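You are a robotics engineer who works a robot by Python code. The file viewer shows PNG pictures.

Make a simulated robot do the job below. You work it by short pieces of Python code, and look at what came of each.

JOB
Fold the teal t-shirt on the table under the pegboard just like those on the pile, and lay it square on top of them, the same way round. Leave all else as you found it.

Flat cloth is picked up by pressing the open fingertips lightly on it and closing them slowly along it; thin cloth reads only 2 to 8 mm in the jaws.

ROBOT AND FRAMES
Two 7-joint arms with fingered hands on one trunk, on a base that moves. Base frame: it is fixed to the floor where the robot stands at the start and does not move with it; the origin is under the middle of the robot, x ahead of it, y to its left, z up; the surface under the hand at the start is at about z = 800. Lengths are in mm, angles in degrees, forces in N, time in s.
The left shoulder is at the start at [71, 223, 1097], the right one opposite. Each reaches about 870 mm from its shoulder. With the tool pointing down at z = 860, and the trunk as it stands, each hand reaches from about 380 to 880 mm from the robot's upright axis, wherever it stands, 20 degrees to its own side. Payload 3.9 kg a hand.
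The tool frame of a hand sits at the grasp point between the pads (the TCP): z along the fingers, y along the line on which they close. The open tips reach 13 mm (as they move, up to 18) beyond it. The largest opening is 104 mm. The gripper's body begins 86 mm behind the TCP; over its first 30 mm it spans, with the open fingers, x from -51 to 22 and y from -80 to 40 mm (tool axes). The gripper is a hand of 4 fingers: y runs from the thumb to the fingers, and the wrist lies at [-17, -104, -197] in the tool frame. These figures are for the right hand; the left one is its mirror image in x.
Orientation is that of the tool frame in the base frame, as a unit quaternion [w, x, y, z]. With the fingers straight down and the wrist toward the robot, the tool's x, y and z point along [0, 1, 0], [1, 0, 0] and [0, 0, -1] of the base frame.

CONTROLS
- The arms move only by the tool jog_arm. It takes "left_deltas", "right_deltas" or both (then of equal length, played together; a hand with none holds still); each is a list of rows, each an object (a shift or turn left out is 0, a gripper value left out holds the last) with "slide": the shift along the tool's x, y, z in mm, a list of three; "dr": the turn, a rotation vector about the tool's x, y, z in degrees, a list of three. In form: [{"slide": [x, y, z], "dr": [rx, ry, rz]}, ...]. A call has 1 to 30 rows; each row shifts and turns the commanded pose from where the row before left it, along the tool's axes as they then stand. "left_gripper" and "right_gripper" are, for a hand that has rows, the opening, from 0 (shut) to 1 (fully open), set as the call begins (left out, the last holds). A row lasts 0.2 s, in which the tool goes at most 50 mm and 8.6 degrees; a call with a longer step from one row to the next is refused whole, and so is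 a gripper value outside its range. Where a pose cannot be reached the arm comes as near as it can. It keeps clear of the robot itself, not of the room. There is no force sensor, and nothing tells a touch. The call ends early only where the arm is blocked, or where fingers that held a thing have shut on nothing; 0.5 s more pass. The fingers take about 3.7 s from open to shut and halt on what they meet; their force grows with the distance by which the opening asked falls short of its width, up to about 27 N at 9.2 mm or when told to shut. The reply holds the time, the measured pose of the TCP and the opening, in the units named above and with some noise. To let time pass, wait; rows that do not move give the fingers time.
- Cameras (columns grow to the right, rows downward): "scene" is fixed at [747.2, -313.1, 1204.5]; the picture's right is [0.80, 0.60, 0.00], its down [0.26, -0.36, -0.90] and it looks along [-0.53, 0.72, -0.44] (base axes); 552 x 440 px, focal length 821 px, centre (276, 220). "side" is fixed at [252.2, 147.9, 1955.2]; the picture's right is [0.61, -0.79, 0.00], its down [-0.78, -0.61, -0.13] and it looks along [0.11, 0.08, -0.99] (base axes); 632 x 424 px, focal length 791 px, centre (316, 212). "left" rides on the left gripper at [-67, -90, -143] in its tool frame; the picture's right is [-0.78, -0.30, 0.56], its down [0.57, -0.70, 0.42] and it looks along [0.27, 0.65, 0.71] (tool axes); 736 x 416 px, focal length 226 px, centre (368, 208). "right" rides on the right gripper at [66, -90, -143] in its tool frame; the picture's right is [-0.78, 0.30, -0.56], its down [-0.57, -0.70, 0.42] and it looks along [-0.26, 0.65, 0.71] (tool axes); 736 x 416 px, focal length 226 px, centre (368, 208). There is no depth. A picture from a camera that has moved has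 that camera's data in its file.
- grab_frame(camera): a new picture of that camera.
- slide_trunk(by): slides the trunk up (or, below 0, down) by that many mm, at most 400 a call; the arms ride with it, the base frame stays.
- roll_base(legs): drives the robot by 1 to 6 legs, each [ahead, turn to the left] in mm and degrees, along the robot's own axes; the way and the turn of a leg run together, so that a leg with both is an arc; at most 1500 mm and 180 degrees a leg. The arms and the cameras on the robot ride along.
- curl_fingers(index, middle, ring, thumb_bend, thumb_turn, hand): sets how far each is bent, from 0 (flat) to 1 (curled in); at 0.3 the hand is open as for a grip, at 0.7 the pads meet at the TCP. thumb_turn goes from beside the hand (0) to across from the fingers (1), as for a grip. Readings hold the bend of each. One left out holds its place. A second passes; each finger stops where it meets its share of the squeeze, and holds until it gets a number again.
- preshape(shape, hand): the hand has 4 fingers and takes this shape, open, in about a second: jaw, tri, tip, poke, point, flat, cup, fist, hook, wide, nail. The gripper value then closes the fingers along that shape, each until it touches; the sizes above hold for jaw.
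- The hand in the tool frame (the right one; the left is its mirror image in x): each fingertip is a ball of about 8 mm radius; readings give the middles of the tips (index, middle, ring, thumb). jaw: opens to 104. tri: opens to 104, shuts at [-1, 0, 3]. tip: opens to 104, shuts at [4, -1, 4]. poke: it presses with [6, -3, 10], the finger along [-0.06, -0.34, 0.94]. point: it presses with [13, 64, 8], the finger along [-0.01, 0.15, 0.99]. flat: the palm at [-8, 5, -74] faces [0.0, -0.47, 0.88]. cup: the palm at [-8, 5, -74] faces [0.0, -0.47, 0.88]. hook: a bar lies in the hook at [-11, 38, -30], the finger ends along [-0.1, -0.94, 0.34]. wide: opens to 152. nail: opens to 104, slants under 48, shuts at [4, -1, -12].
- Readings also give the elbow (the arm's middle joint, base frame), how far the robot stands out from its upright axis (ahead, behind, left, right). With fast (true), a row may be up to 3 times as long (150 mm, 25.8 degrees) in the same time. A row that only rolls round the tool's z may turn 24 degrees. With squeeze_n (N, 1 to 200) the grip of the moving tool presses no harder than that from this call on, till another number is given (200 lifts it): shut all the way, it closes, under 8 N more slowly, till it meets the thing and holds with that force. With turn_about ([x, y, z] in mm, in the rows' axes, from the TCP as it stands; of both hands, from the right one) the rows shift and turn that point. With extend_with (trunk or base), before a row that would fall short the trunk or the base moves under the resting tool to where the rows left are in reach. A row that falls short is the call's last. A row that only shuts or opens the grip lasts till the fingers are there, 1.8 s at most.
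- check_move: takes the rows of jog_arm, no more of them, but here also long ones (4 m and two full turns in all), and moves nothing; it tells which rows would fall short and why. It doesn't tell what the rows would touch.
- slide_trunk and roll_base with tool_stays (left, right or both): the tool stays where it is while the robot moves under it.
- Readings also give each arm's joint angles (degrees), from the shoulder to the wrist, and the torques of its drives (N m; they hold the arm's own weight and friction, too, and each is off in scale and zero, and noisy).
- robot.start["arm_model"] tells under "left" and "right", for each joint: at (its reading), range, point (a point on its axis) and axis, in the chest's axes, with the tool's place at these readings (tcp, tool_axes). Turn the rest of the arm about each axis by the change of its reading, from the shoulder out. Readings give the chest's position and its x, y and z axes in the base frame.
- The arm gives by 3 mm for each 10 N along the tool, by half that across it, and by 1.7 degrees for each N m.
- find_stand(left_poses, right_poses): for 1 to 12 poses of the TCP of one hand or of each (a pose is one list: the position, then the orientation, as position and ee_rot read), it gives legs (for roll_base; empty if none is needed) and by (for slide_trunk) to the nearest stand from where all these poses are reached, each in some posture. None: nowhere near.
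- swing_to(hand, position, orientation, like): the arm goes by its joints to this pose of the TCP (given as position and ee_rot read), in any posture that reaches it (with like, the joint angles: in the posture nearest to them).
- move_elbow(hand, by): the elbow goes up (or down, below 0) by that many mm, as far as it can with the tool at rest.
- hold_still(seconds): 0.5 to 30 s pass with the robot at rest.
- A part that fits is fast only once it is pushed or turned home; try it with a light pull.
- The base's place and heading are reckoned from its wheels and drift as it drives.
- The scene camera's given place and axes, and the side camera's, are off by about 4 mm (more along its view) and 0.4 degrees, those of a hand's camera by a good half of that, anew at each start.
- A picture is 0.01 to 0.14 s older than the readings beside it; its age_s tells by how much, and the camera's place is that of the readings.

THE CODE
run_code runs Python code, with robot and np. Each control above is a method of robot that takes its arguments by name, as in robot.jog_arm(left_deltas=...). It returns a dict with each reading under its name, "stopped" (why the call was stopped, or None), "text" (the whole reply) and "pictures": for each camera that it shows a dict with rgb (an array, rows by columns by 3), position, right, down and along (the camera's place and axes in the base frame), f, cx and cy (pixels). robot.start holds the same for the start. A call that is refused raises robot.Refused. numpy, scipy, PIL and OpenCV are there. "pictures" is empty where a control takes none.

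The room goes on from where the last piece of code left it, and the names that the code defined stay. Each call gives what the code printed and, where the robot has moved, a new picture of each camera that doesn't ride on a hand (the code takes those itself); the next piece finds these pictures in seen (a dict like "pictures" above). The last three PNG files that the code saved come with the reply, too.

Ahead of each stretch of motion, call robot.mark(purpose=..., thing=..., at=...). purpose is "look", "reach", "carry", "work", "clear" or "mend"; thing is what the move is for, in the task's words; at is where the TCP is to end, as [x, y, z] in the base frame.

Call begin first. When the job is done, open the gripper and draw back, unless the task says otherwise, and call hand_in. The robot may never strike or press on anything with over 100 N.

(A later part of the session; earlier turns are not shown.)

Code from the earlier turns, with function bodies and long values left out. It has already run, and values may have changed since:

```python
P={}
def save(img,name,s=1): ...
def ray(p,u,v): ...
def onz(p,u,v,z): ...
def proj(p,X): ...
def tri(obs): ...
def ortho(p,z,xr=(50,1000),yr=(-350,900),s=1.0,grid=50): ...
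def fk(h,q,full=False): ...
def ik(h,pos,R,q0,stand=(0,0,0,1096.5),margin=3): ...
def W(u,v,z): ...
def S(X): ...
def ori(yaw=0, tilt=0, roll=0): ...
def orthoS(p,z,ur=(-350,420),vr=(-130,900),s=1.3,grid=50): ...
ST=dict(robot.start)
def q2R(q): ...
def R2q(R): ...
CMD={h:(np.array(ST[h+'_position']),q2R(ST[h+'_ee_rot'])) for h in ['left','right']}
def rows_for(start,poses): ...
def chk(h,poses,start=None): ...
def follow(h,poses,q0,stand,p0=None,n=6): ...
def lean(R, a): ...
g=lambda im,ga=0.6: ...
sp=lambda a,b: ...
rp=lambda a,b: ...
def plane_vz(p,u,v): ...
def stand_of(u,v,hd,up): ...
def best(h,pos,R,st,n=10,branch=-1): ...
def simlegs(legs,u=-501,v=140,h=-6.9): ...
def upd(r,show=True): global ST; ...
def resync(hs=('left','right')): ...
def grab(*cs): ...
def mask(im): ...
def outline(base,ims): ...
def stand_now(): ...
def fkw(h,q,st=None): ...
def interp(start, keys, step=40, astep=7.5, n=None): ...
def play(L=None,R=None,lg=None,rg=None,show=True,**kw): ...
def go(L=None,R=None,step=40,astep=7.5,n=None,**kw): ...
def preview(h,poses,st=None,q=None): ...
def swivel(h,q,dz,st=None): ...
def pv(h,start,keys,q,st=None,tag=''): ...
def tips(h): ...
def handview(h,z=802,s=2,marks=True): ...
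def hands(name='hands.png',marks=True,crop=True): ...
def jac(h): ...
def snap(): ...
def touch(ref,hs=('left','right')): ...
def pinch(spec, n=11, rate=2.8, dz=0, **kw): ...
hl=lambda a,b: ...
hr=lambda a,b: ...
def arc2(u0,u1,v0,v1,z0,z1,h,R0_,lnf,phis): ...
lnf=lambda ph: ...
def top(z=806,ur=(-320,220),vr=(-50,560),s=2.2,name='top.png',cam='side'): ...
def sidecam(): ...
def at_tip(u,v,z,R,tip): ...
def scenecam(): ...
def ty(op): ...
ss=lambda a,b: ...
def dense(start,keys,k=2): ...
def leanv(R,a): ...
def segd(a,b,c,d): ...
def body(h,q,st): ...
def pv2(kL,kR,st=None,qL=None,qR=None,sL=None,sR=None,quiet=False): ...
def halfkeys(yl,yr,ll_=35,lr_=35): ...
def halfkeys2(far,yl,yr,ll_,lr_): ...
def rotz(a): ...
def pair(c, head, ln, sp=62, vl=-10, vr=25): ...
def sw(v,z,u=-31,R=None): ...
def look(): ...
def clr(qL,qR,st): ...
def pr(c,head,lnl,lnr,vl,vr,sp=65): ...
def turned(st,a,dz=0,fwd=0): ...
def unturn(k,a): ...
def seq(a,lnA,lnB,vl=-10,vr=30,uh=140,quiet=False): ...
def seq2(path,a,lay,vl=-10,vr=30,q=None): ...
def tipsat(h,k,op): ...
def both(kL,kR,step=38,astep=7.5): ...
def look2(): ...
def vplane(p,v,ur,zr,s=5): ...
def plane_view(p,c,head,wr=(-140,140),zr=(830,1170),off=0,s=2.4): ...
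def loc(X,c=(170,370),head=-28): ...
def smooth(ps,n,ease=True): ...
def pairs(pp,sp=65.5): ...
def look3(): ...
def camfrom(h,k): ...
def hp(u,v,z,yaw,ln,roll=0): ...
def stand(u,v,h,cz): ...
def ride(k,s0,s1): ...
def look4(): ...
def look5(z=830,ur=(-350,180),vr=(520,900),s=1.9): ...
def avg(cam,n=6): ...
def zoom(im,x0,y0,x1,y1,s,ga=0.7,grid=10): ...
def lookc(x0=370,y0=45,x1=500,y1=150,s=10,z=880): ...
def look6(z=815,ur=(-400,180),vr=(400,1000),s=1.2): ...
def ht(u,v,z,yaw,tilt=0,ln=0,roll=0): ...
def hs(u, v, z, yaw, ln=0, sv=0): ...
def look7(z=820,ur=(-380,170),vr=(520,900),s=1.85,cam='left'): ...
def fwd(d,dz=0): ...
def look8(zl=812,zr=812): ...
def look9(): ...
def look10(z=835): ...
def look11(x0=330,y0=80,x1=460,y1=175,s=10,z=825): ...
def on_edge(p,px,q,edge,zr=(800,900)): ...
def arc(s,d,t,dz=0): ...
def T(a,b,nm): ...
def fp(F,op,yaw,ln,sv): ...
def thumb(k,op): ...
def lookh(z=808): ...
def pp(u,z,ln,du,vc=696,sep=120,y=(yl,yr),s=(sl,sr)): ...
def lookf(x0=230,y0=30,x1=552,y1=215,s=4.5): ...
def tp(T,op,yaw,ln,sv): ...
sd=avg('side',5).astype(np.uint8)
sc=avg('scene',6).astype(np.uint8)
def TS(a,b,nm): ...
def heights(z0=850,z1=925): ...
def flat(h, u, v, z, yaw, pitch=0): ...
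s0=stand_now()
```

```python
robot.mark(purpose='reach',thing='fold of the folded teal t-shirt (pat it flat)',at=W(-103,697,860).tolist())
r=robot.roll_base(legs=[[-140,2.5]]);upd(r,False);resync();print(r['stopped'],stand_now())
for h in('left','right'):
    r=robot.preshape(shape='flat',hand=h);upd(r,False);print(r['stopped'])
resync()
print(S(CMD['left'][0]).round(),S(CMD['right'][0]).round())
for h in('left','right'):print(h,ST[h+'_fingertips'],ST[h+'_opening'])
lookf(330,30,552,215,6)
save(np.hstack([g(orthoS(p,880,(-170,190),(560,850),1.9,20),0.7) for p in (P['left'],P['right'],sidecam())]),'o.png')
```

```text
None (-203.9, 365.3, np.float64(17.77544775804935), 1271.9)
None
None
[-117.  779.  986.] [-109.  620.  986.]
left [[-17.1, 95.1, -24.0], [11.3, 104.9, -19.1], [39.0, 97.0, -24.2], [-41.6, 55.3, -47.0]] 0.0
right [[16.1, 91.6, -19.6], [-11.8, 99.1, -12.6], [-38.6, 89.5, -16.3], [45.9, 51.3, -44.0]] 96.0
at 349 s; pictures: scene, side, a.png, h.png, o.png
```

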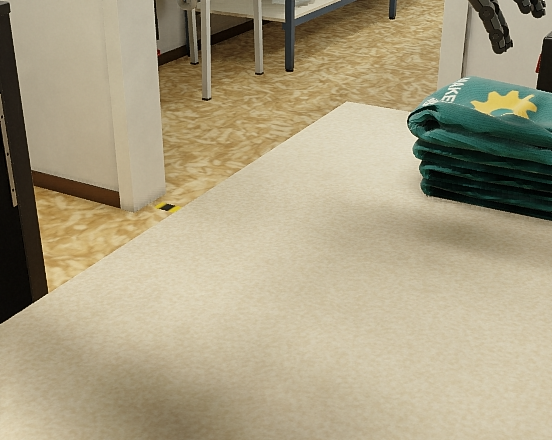

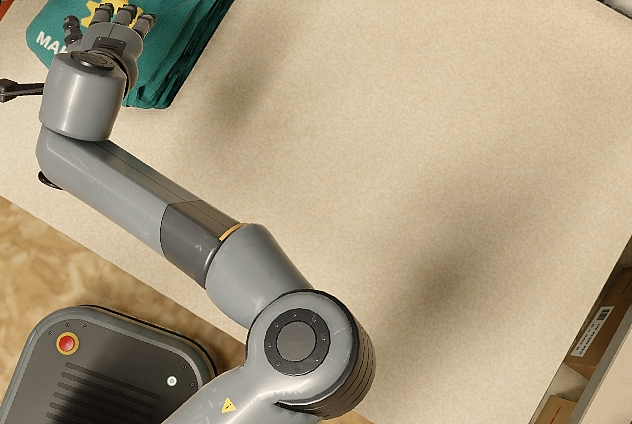

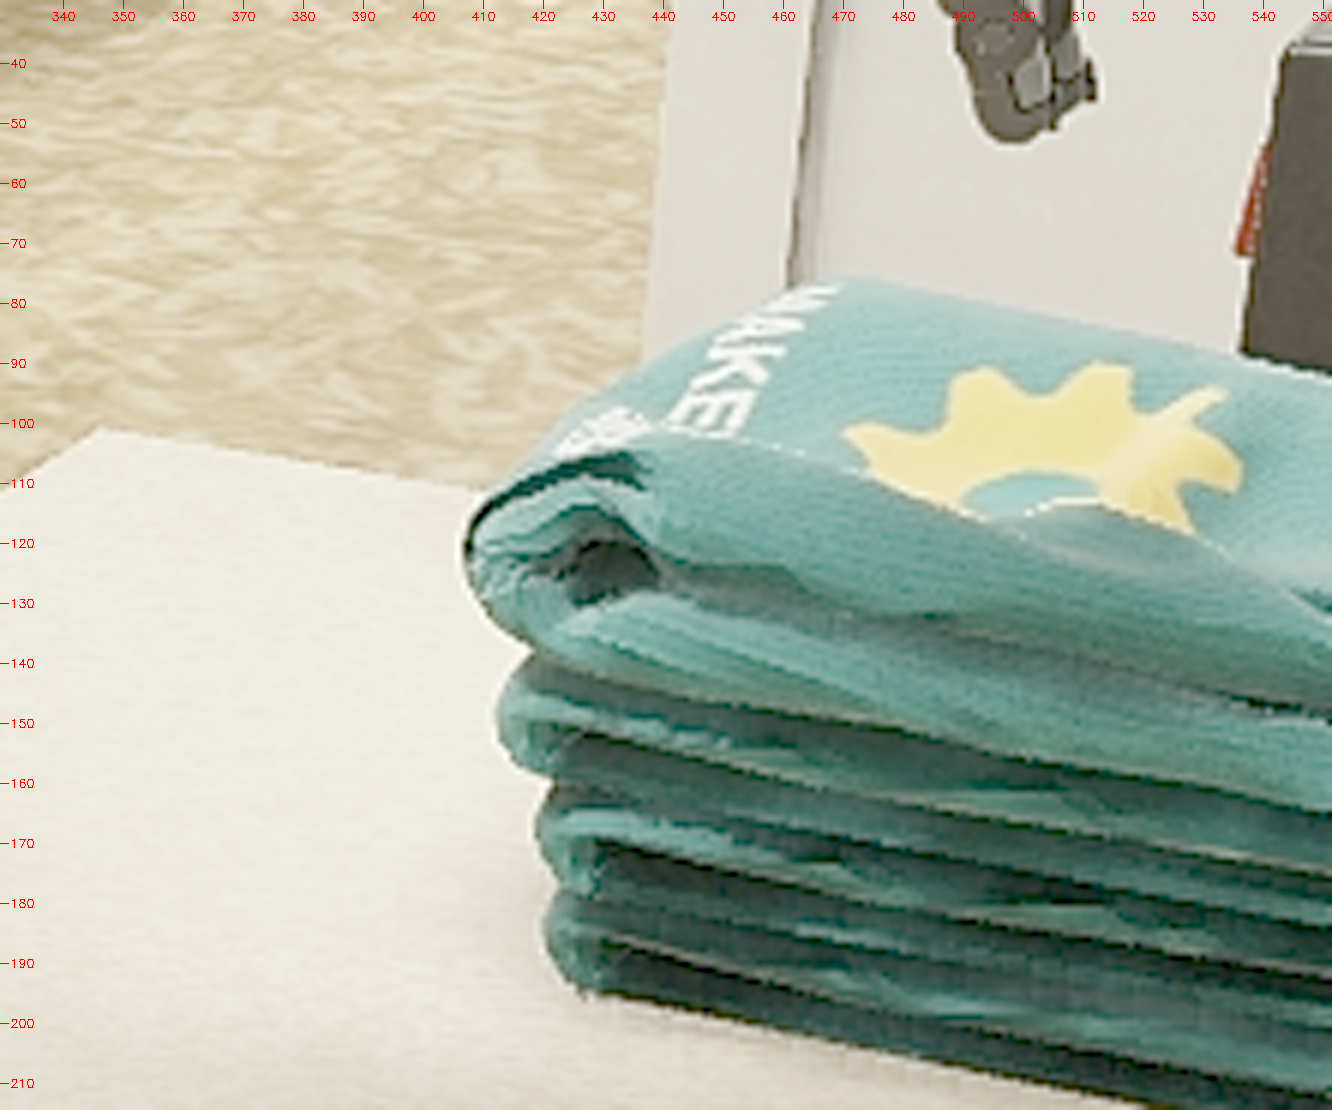

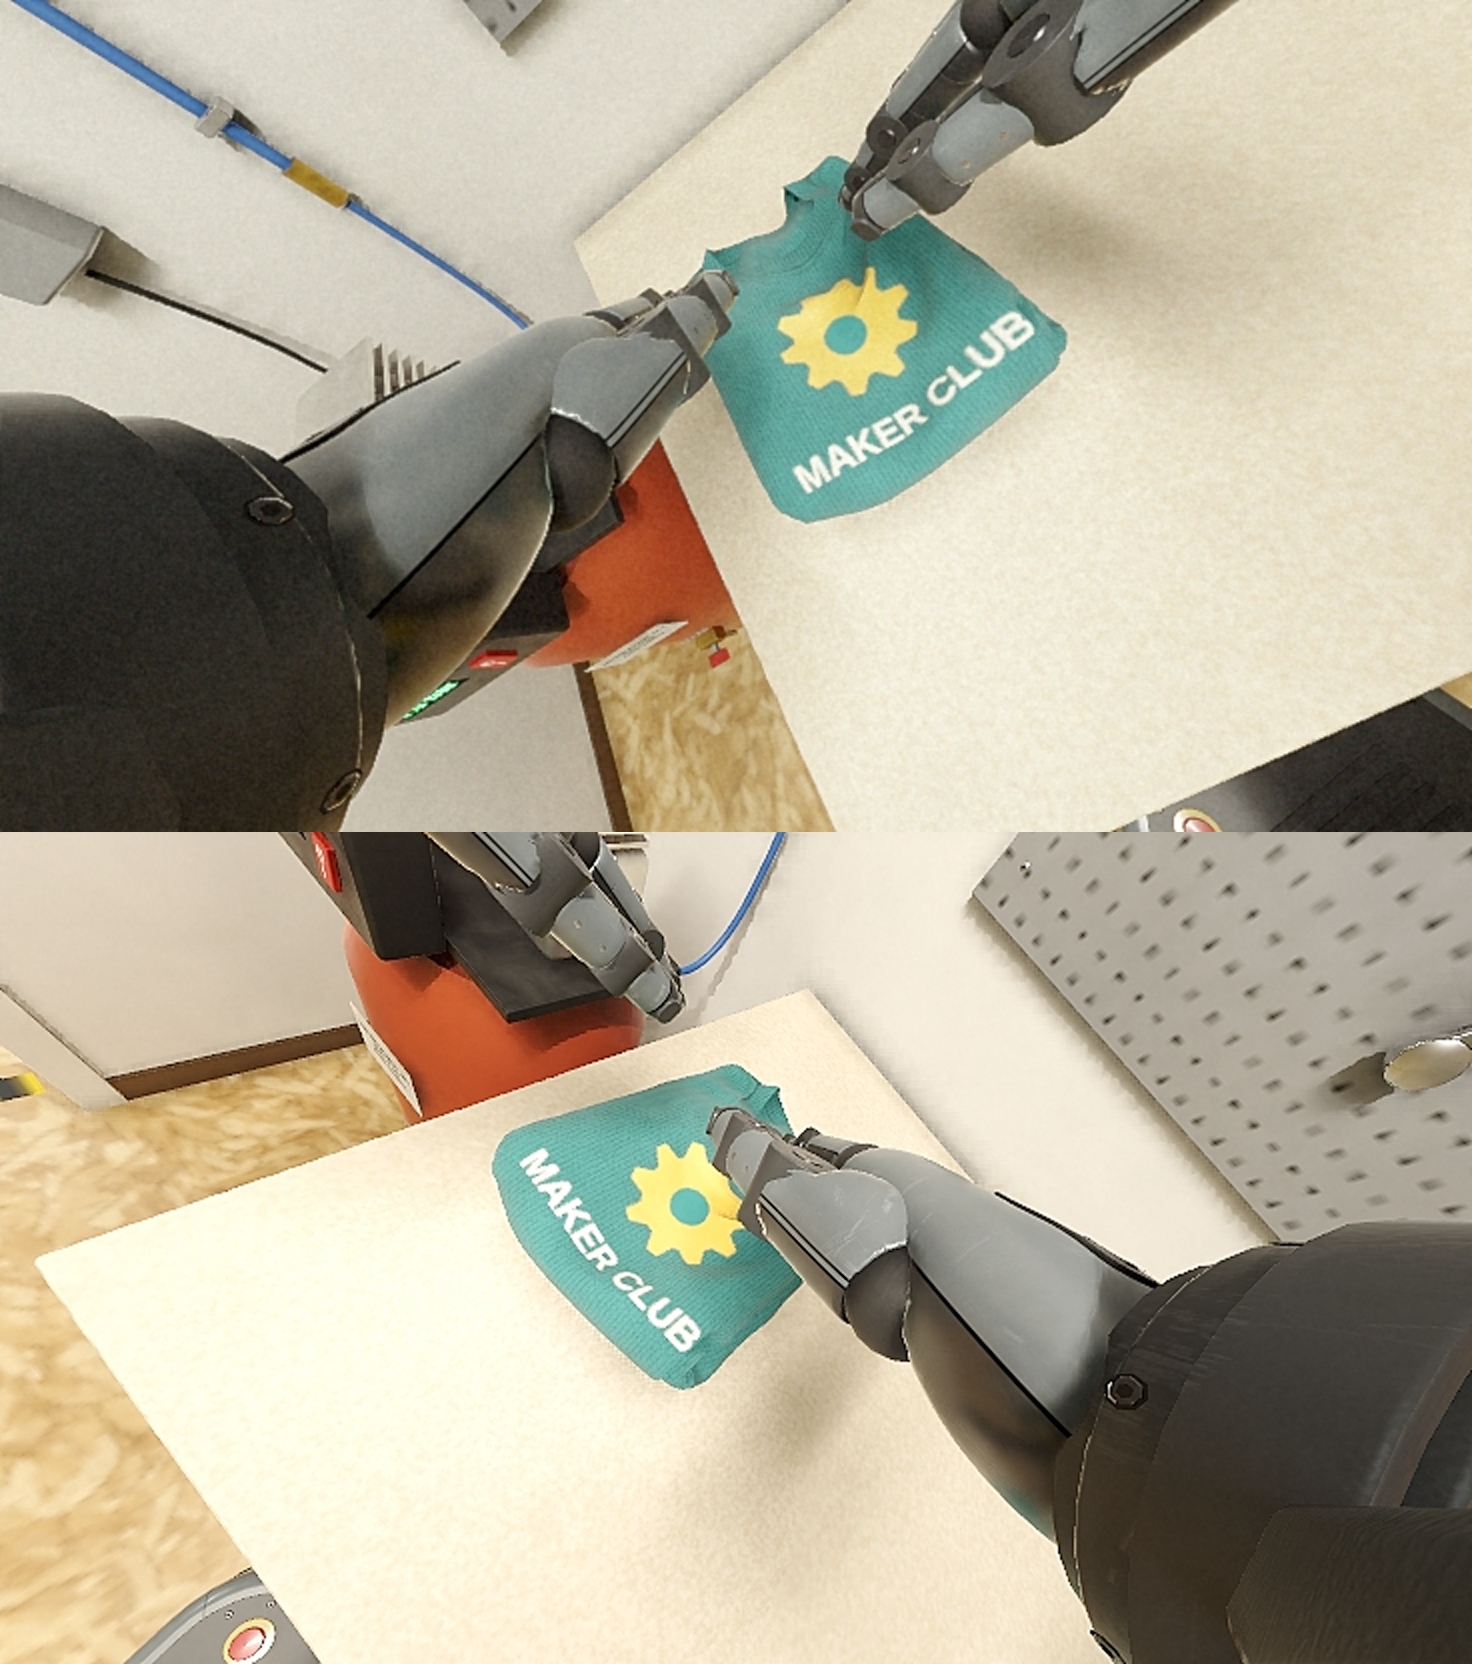

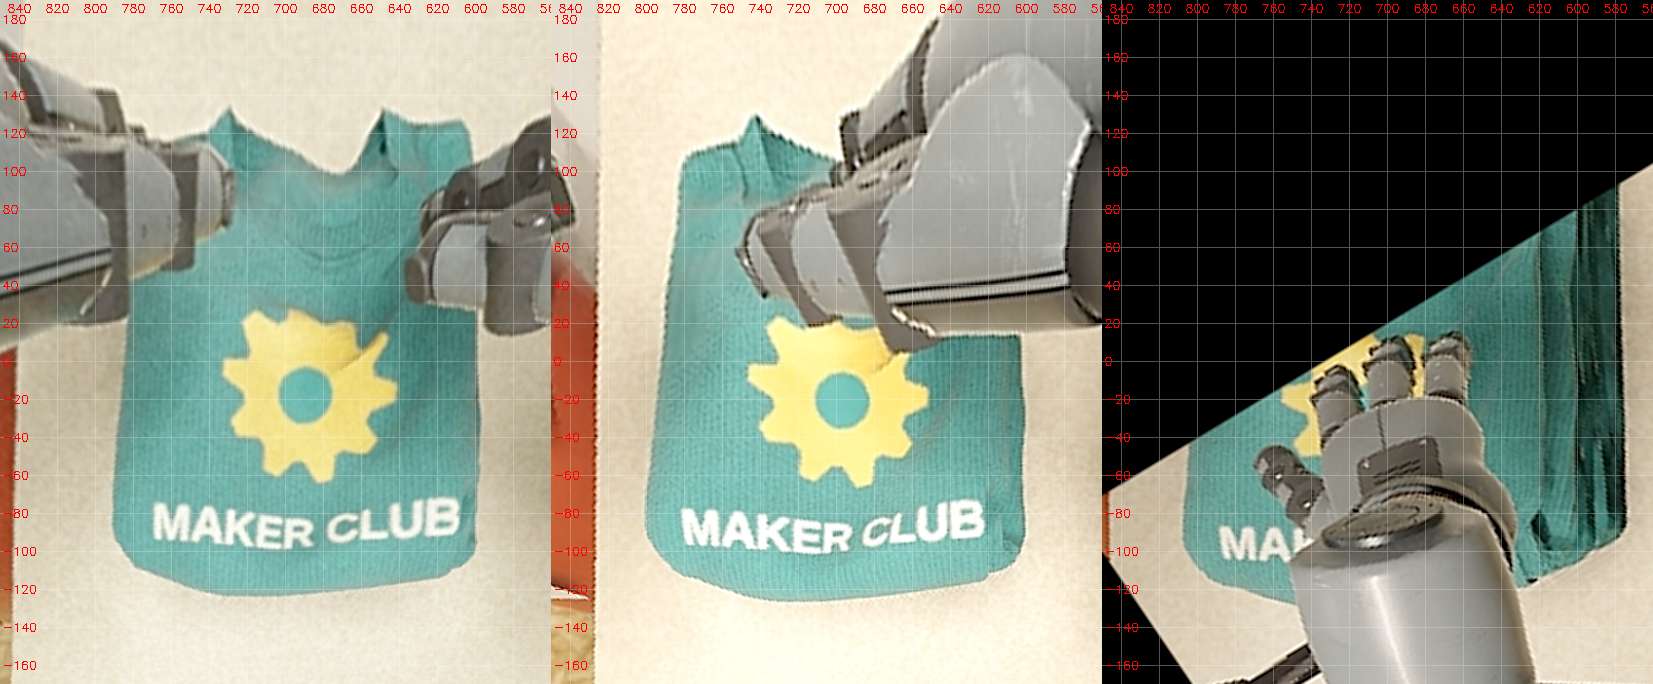

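```python
def flat(h,u,v,z,yaw,pitch=0):
    R=ori(yaw,28-pitch);sx=-1 if h=='left' else 1
    return at_tip(u,v,z,R,(-11.3*sx,105,-19))
def fl2(u,z,pitch,vl=749,vr=646):return flat('left',u,vl,z,-14,pitch),flat('right',u,vr,z,18,pitch)
ks=[fl2(-25,955,18,755,642),fl2(-25,920,1)]
pv2([k[0] for k in ks],[k[1] for k in ks])
L,R=both([k[0] for k in ks],[k[1] for k in ks],step=25,astep=6)
r=play(L,R,show=False);print(r['stopped'])
ref=snap()
robot.mark(purpose='work',thing='fold of the folded teal t-shirt (pat it flat)',at=((fl2(-25,890,0)[0][0]+fl2(-25,890,0)[1][0])/2).tolist())
k=fl2(-25,891,0)
L,R=both([k[0]],[k[1]],step=6)
r=play(L,R,show=False);print(r['stopped']);touch(ref)
lookf(330,30,552,215,6)
for h in('left','right'):print(h,[S(t).round().tolist() for t in tips(h)])
```

```text
[-125.  768.  918.] [-124.  622.  918.] err 0 0 marg (30, 4) (30, 4) clear 42 elL [-522. 1019. 1189.] elR [-261.  240. 1223.] minv 230
[-110.  759.  855.] [-109.  631.  855.] err 0 0 marg (48, 4) (40, 3) clear 41 elL [-589.  958. 1064.] elR [-277.  261. 1160.] minv 244
None
None
left cmd z 824.9 meas [-109.4  758.7  824.7] F [ 1.6  1.5 -0.2] open 0.0 bend [0.0, 0.0, 0.0, 0.7, 0.01] tipz [-23.8, -20.7, -24.2, -47.5]
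right cmd z 824.9 meas [-108.8  631.2  825. ] F [ 0.2 -0.7  1.2] open 96.0 bend [0.0, 0.0, 0.0, 0.33, 0.0] tipz [-25.3, -18.7, -23.1, -47.4]
left [[-42.0, 724.0, 891.0], [-26.0, 749.0, 892.0], [-28.0, 779.0, 891.0], [-93.0, 713.0, 893.0]]
right [[-45.0, 670.0, 892.0], [-25.0, 646.0, 891.0], [-26.0, 617.0, 891.0], [-96.0, 679.0, 893.0]]
at 353 s; pictures: scene, side, a.png, h.png
```

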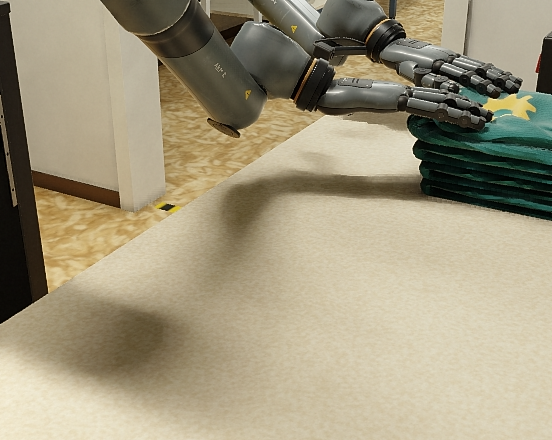

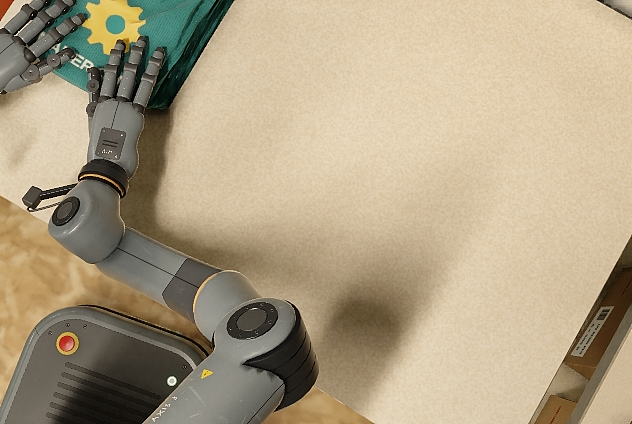

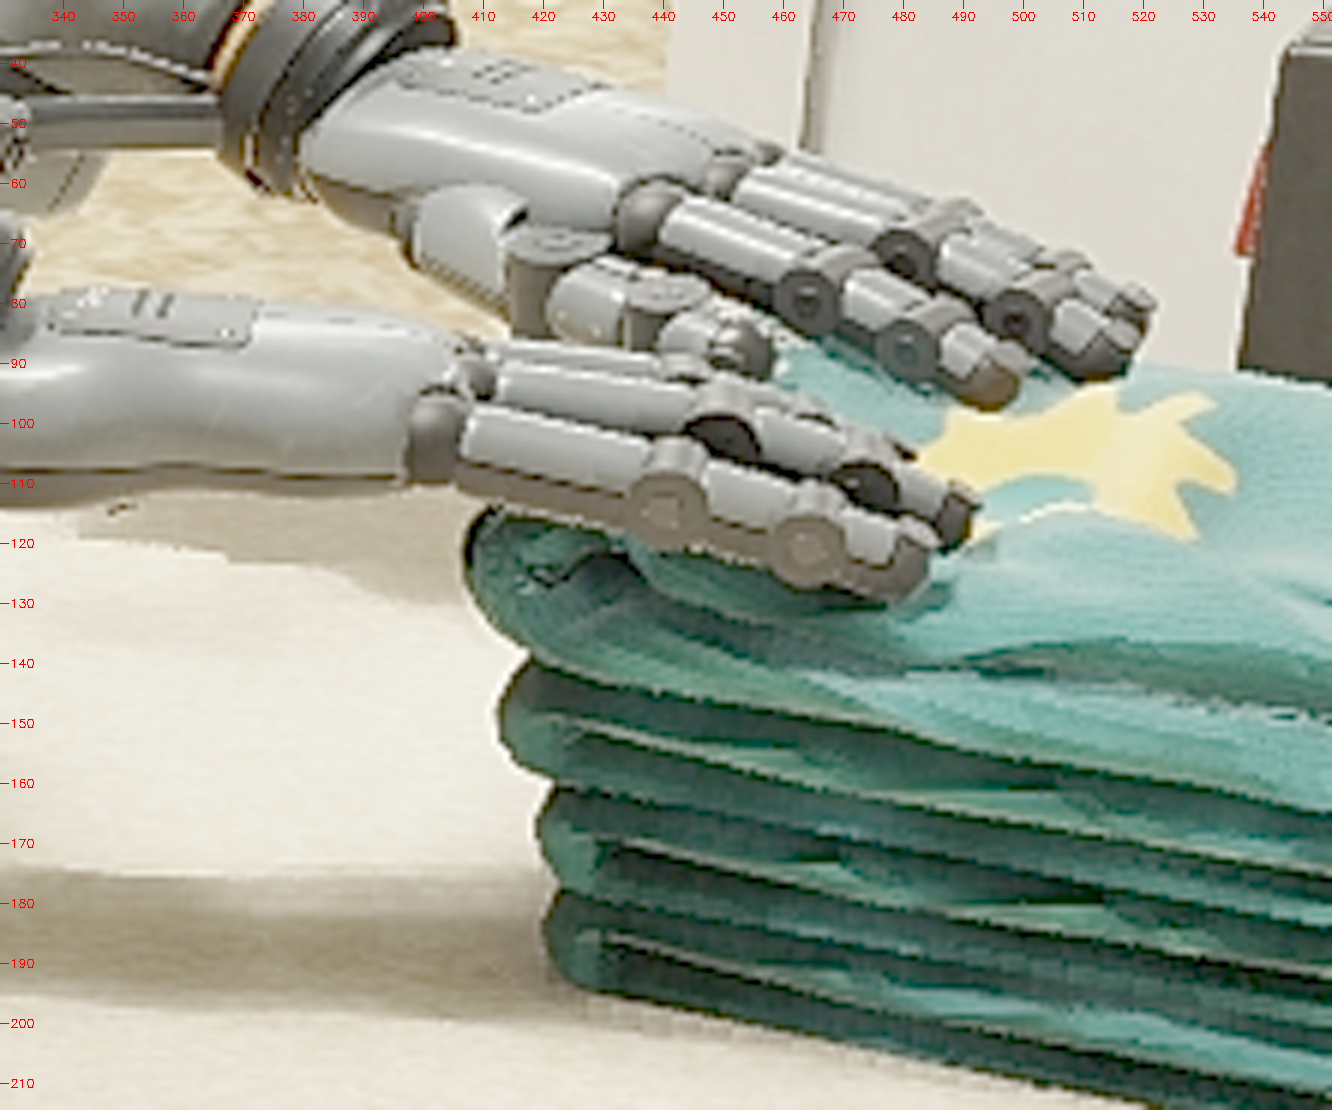

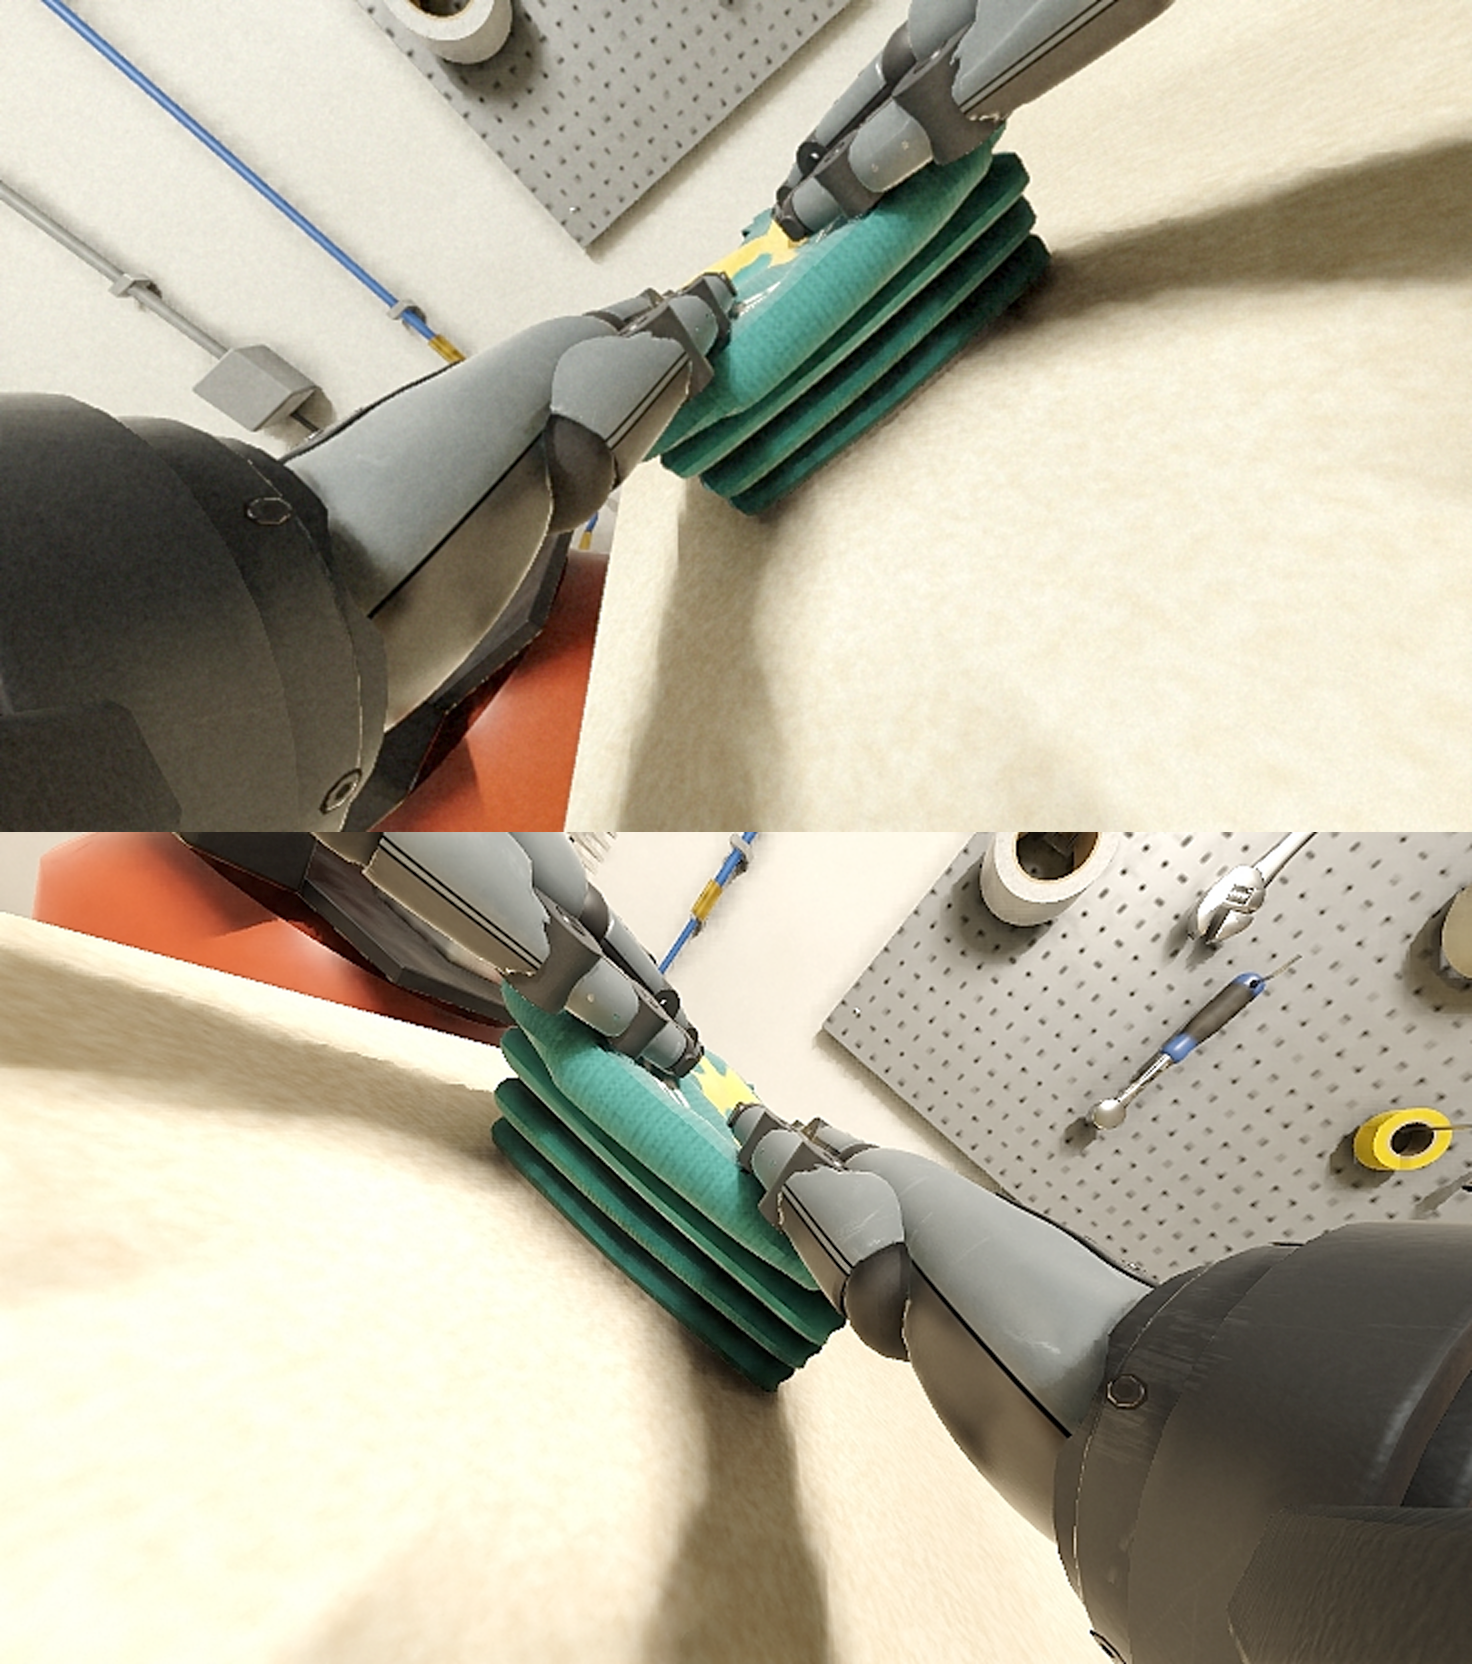

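```python
k=fl2(-25,881,0)
L,R=both([k[0]],[k[1]],step=4)
r=play(L+[L[-1]],R+[R[-1]],show=False);print(r['stopped']);touch(ref)
grab('scene');pressed=P['scene']['rgb'].copy()
ks=[fl2(-25,900,0),fl2(-35,928,4)]
L,R=both([k[0] for k in ks],[k[1] for k in ks],step=14)
r=play(L,R,show=False);print(r['stopped'])
lookf(330,30,552,215,6)
save(g(zoom(pressed,330,30,552,215,6),0.6),'o.png')
```

```text
None
left cmd z 814.9 meas [-108.8  758.4  816.2] F [2.1 1.9 1.4] open 0.0 bend [0.0, 0.0, 0.0, 0.7, 0.01] tipz [-24.6, -20.7, -24.2, -47.5]
right cmd z 814.9 meas [-108.7  631.4  815.7] F [0.6 0.8 0.2] open 96.0 bend [0.0, 0.0, 0.0, 0.33, 0.0] tipz [-25.3, -19.9, -23.7, -47.4]
None
at 356 s; pictures: scene, side, a.png, h.png, o.png
```

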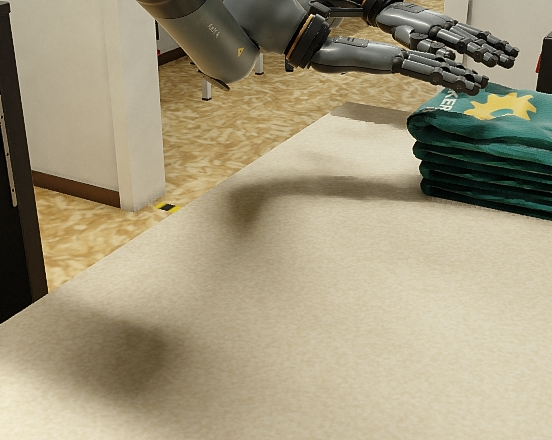

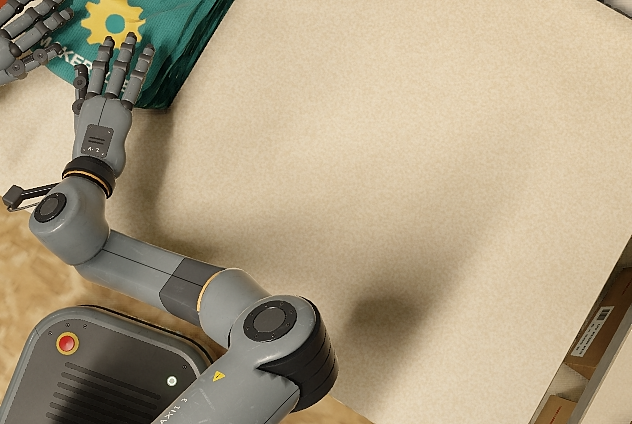

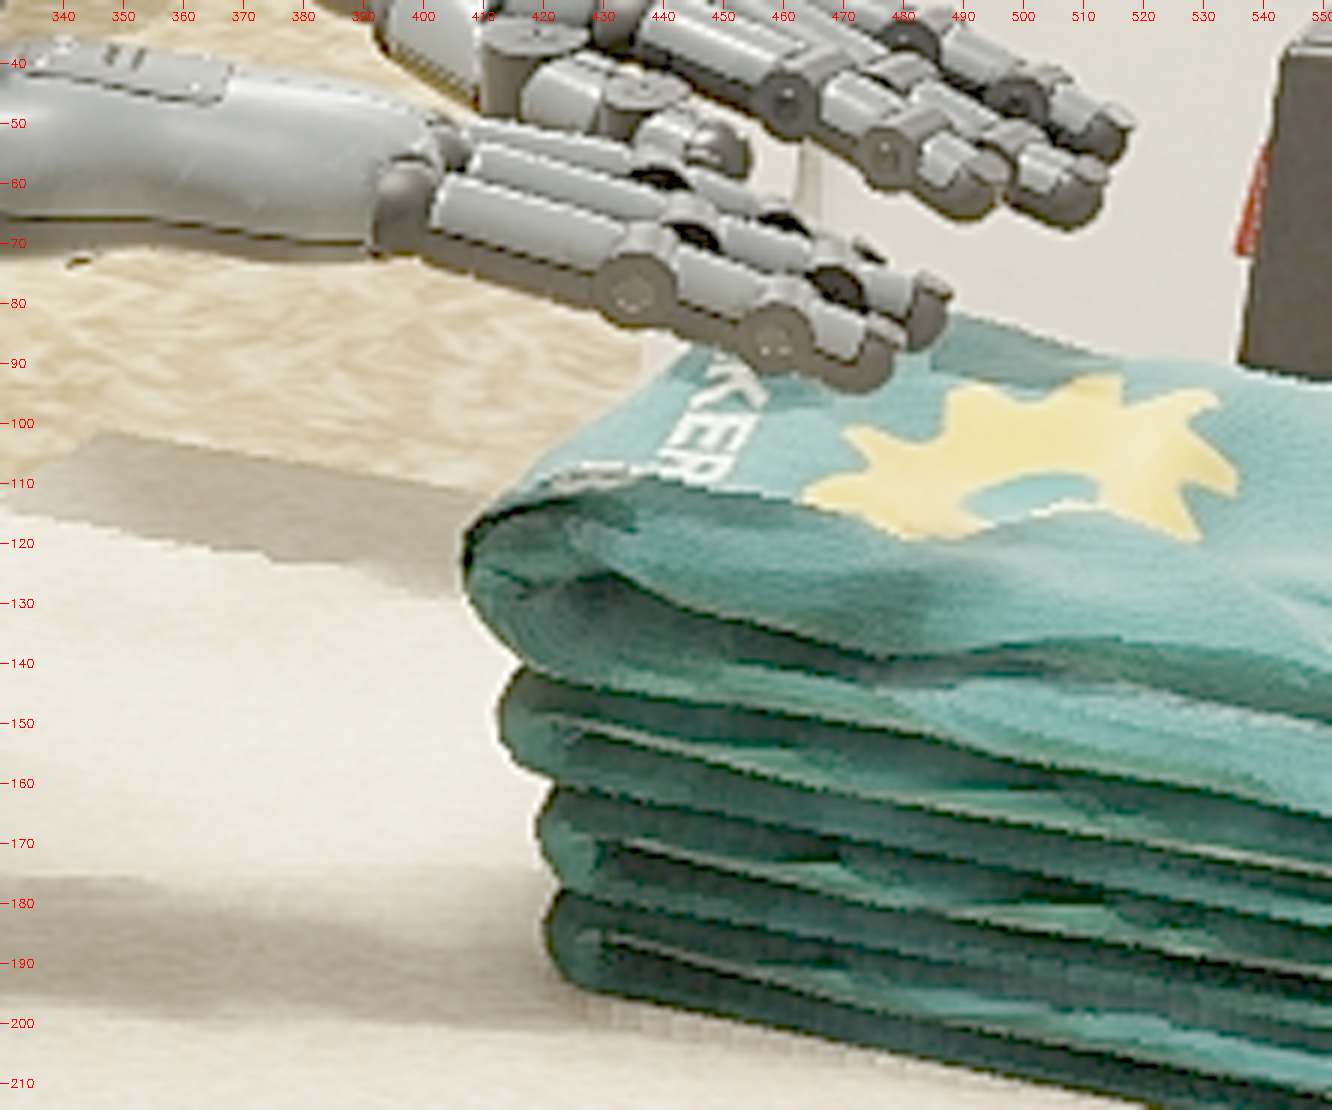

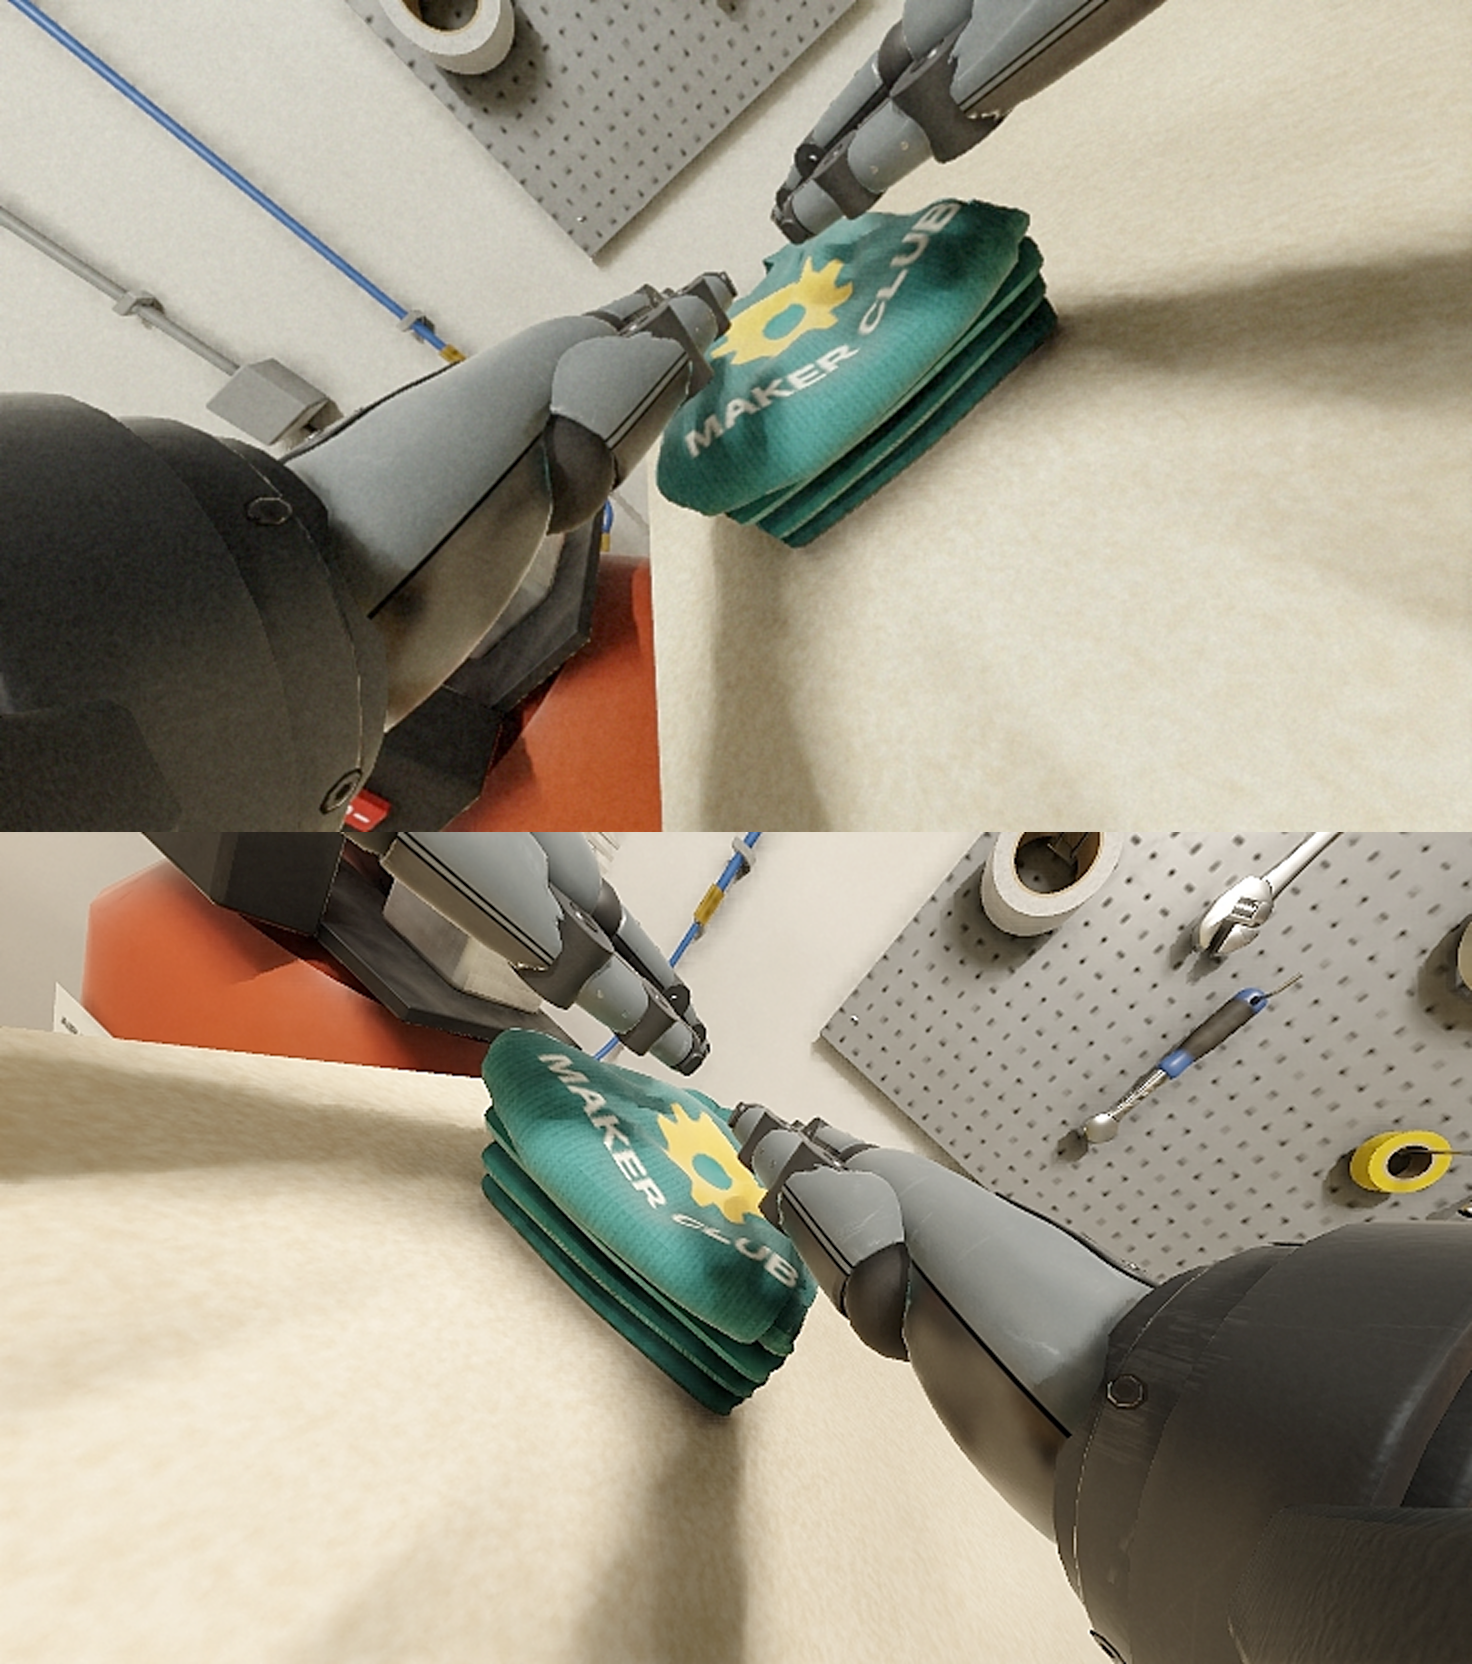

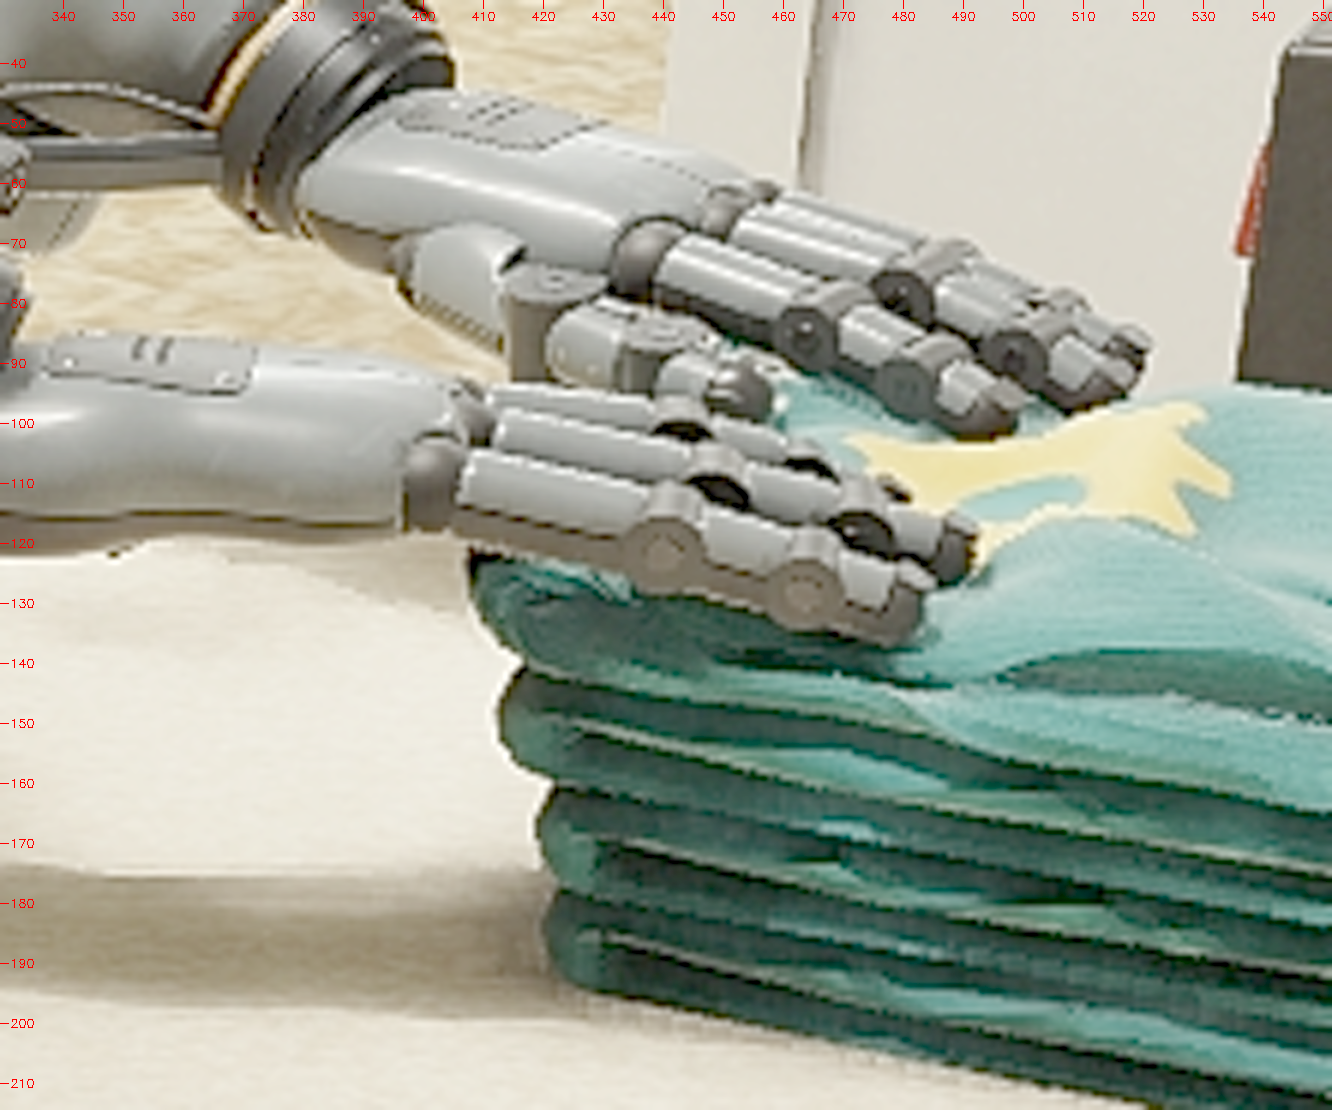

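```python
ks=[fl2(40,930,7,746,649),fl2(112,920,8,745,650),fl2(114,895,8,745,650)]
kp=fl2(114,876,8,745,650)
pv2([k[0] for k in ks+[kp]],[k[1] for k in ks+[kp]])
print([S(k[0]+k[1]@np.array([sx*66,-90,-143])).round() for k,sx in zip(kp,(-1,1))],[S(k[0]+k[1]@np.array([-sx*17,-104,-197])).round() for k,sx in zip(kp,(-1,1))])
robot.mark(purpose='work',thing='collar end of the folded teal t-shirt (pat it flat)',at=((kp[0][0]+kp[1][0])/2).tolist())
L,R=both([k[0] for k in ks],[k[1] for k in ks],step=22)
L+=interp(ks[-1][0],[kp[0]],n=4);R+=interp(ks[-1][1],[kp[1]],n=4)
r=play(L,R,show=False);print(r['stopped']);touch(ref)
lookf(330,30,552,215,6)
for h in('left','right'):print(h,[S(t).round().tolist() for t in tips(h)])
```

```text
[-51. 757. 875.] [-50. 632. 875.] err 0 0 marg (53, 4) (43, 3) clear 33 elL [-501.  975. 1122.] elR [-264.  266. 1189.] minv 257
[ 20. 756. 866.] [ 21. 632. 866.] err 0 0 marg (63, 2) (43, 3) clear 31 elL [-442.  935. 1129.] elR [-260.  292. 1186.] minv 273
[ 22. 756. 841.] [ 23. 632. 841.] err 0 0 marg (59, 2) (43, 3) clear 31 elL [-443.  919. 1111.] elR [-266.  301. 1170.] minv 301
[ 22. 756. 822.] [ 23. 632. 822.] err 0 0 marg (56, 2) (43, 3) clear 31 elL [-444.  906. 1097.] elR [-271.  308. 1157.] minv 308
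[array([-124.,  725.,  926.]), array([-124.,  654.,  926.])] [array([-134.,  813.,  972.]), array([-129.,  565.,  972.])]
None
left cmd z 822.2 meas [ 21.8 756.3 822.6] F [-25.2  -1.8  11.6] open 0.0 bend [0.0, 0.01, 0.0, 0.7, 0.01] tipz [-24.5, -15.4, -24.2, -47.5]
right cmd z 822.2 meas [ 22.6 632.8 822.5] F [-9.  -5.   3.2] open 96.0 bend [0.0, 0.0, 0.0, 0.33, 0.0] tipz [-25.3, -21.2, -23.7, -47.4]
left [[96.0, 720.0, 879.0], [112.0, 745.0, 873.0], [111.0, 774.0, 879.0], [47.0, 708.0, 887.0]]
right [[94.0, 674.0, 879.0], [115.0, 652.0, 880.0], [113.0, 622.0, 878.0], [44.0, 684.0, 886.0]]
at 359 s; pictures: scene, side, a.png, h.png
```

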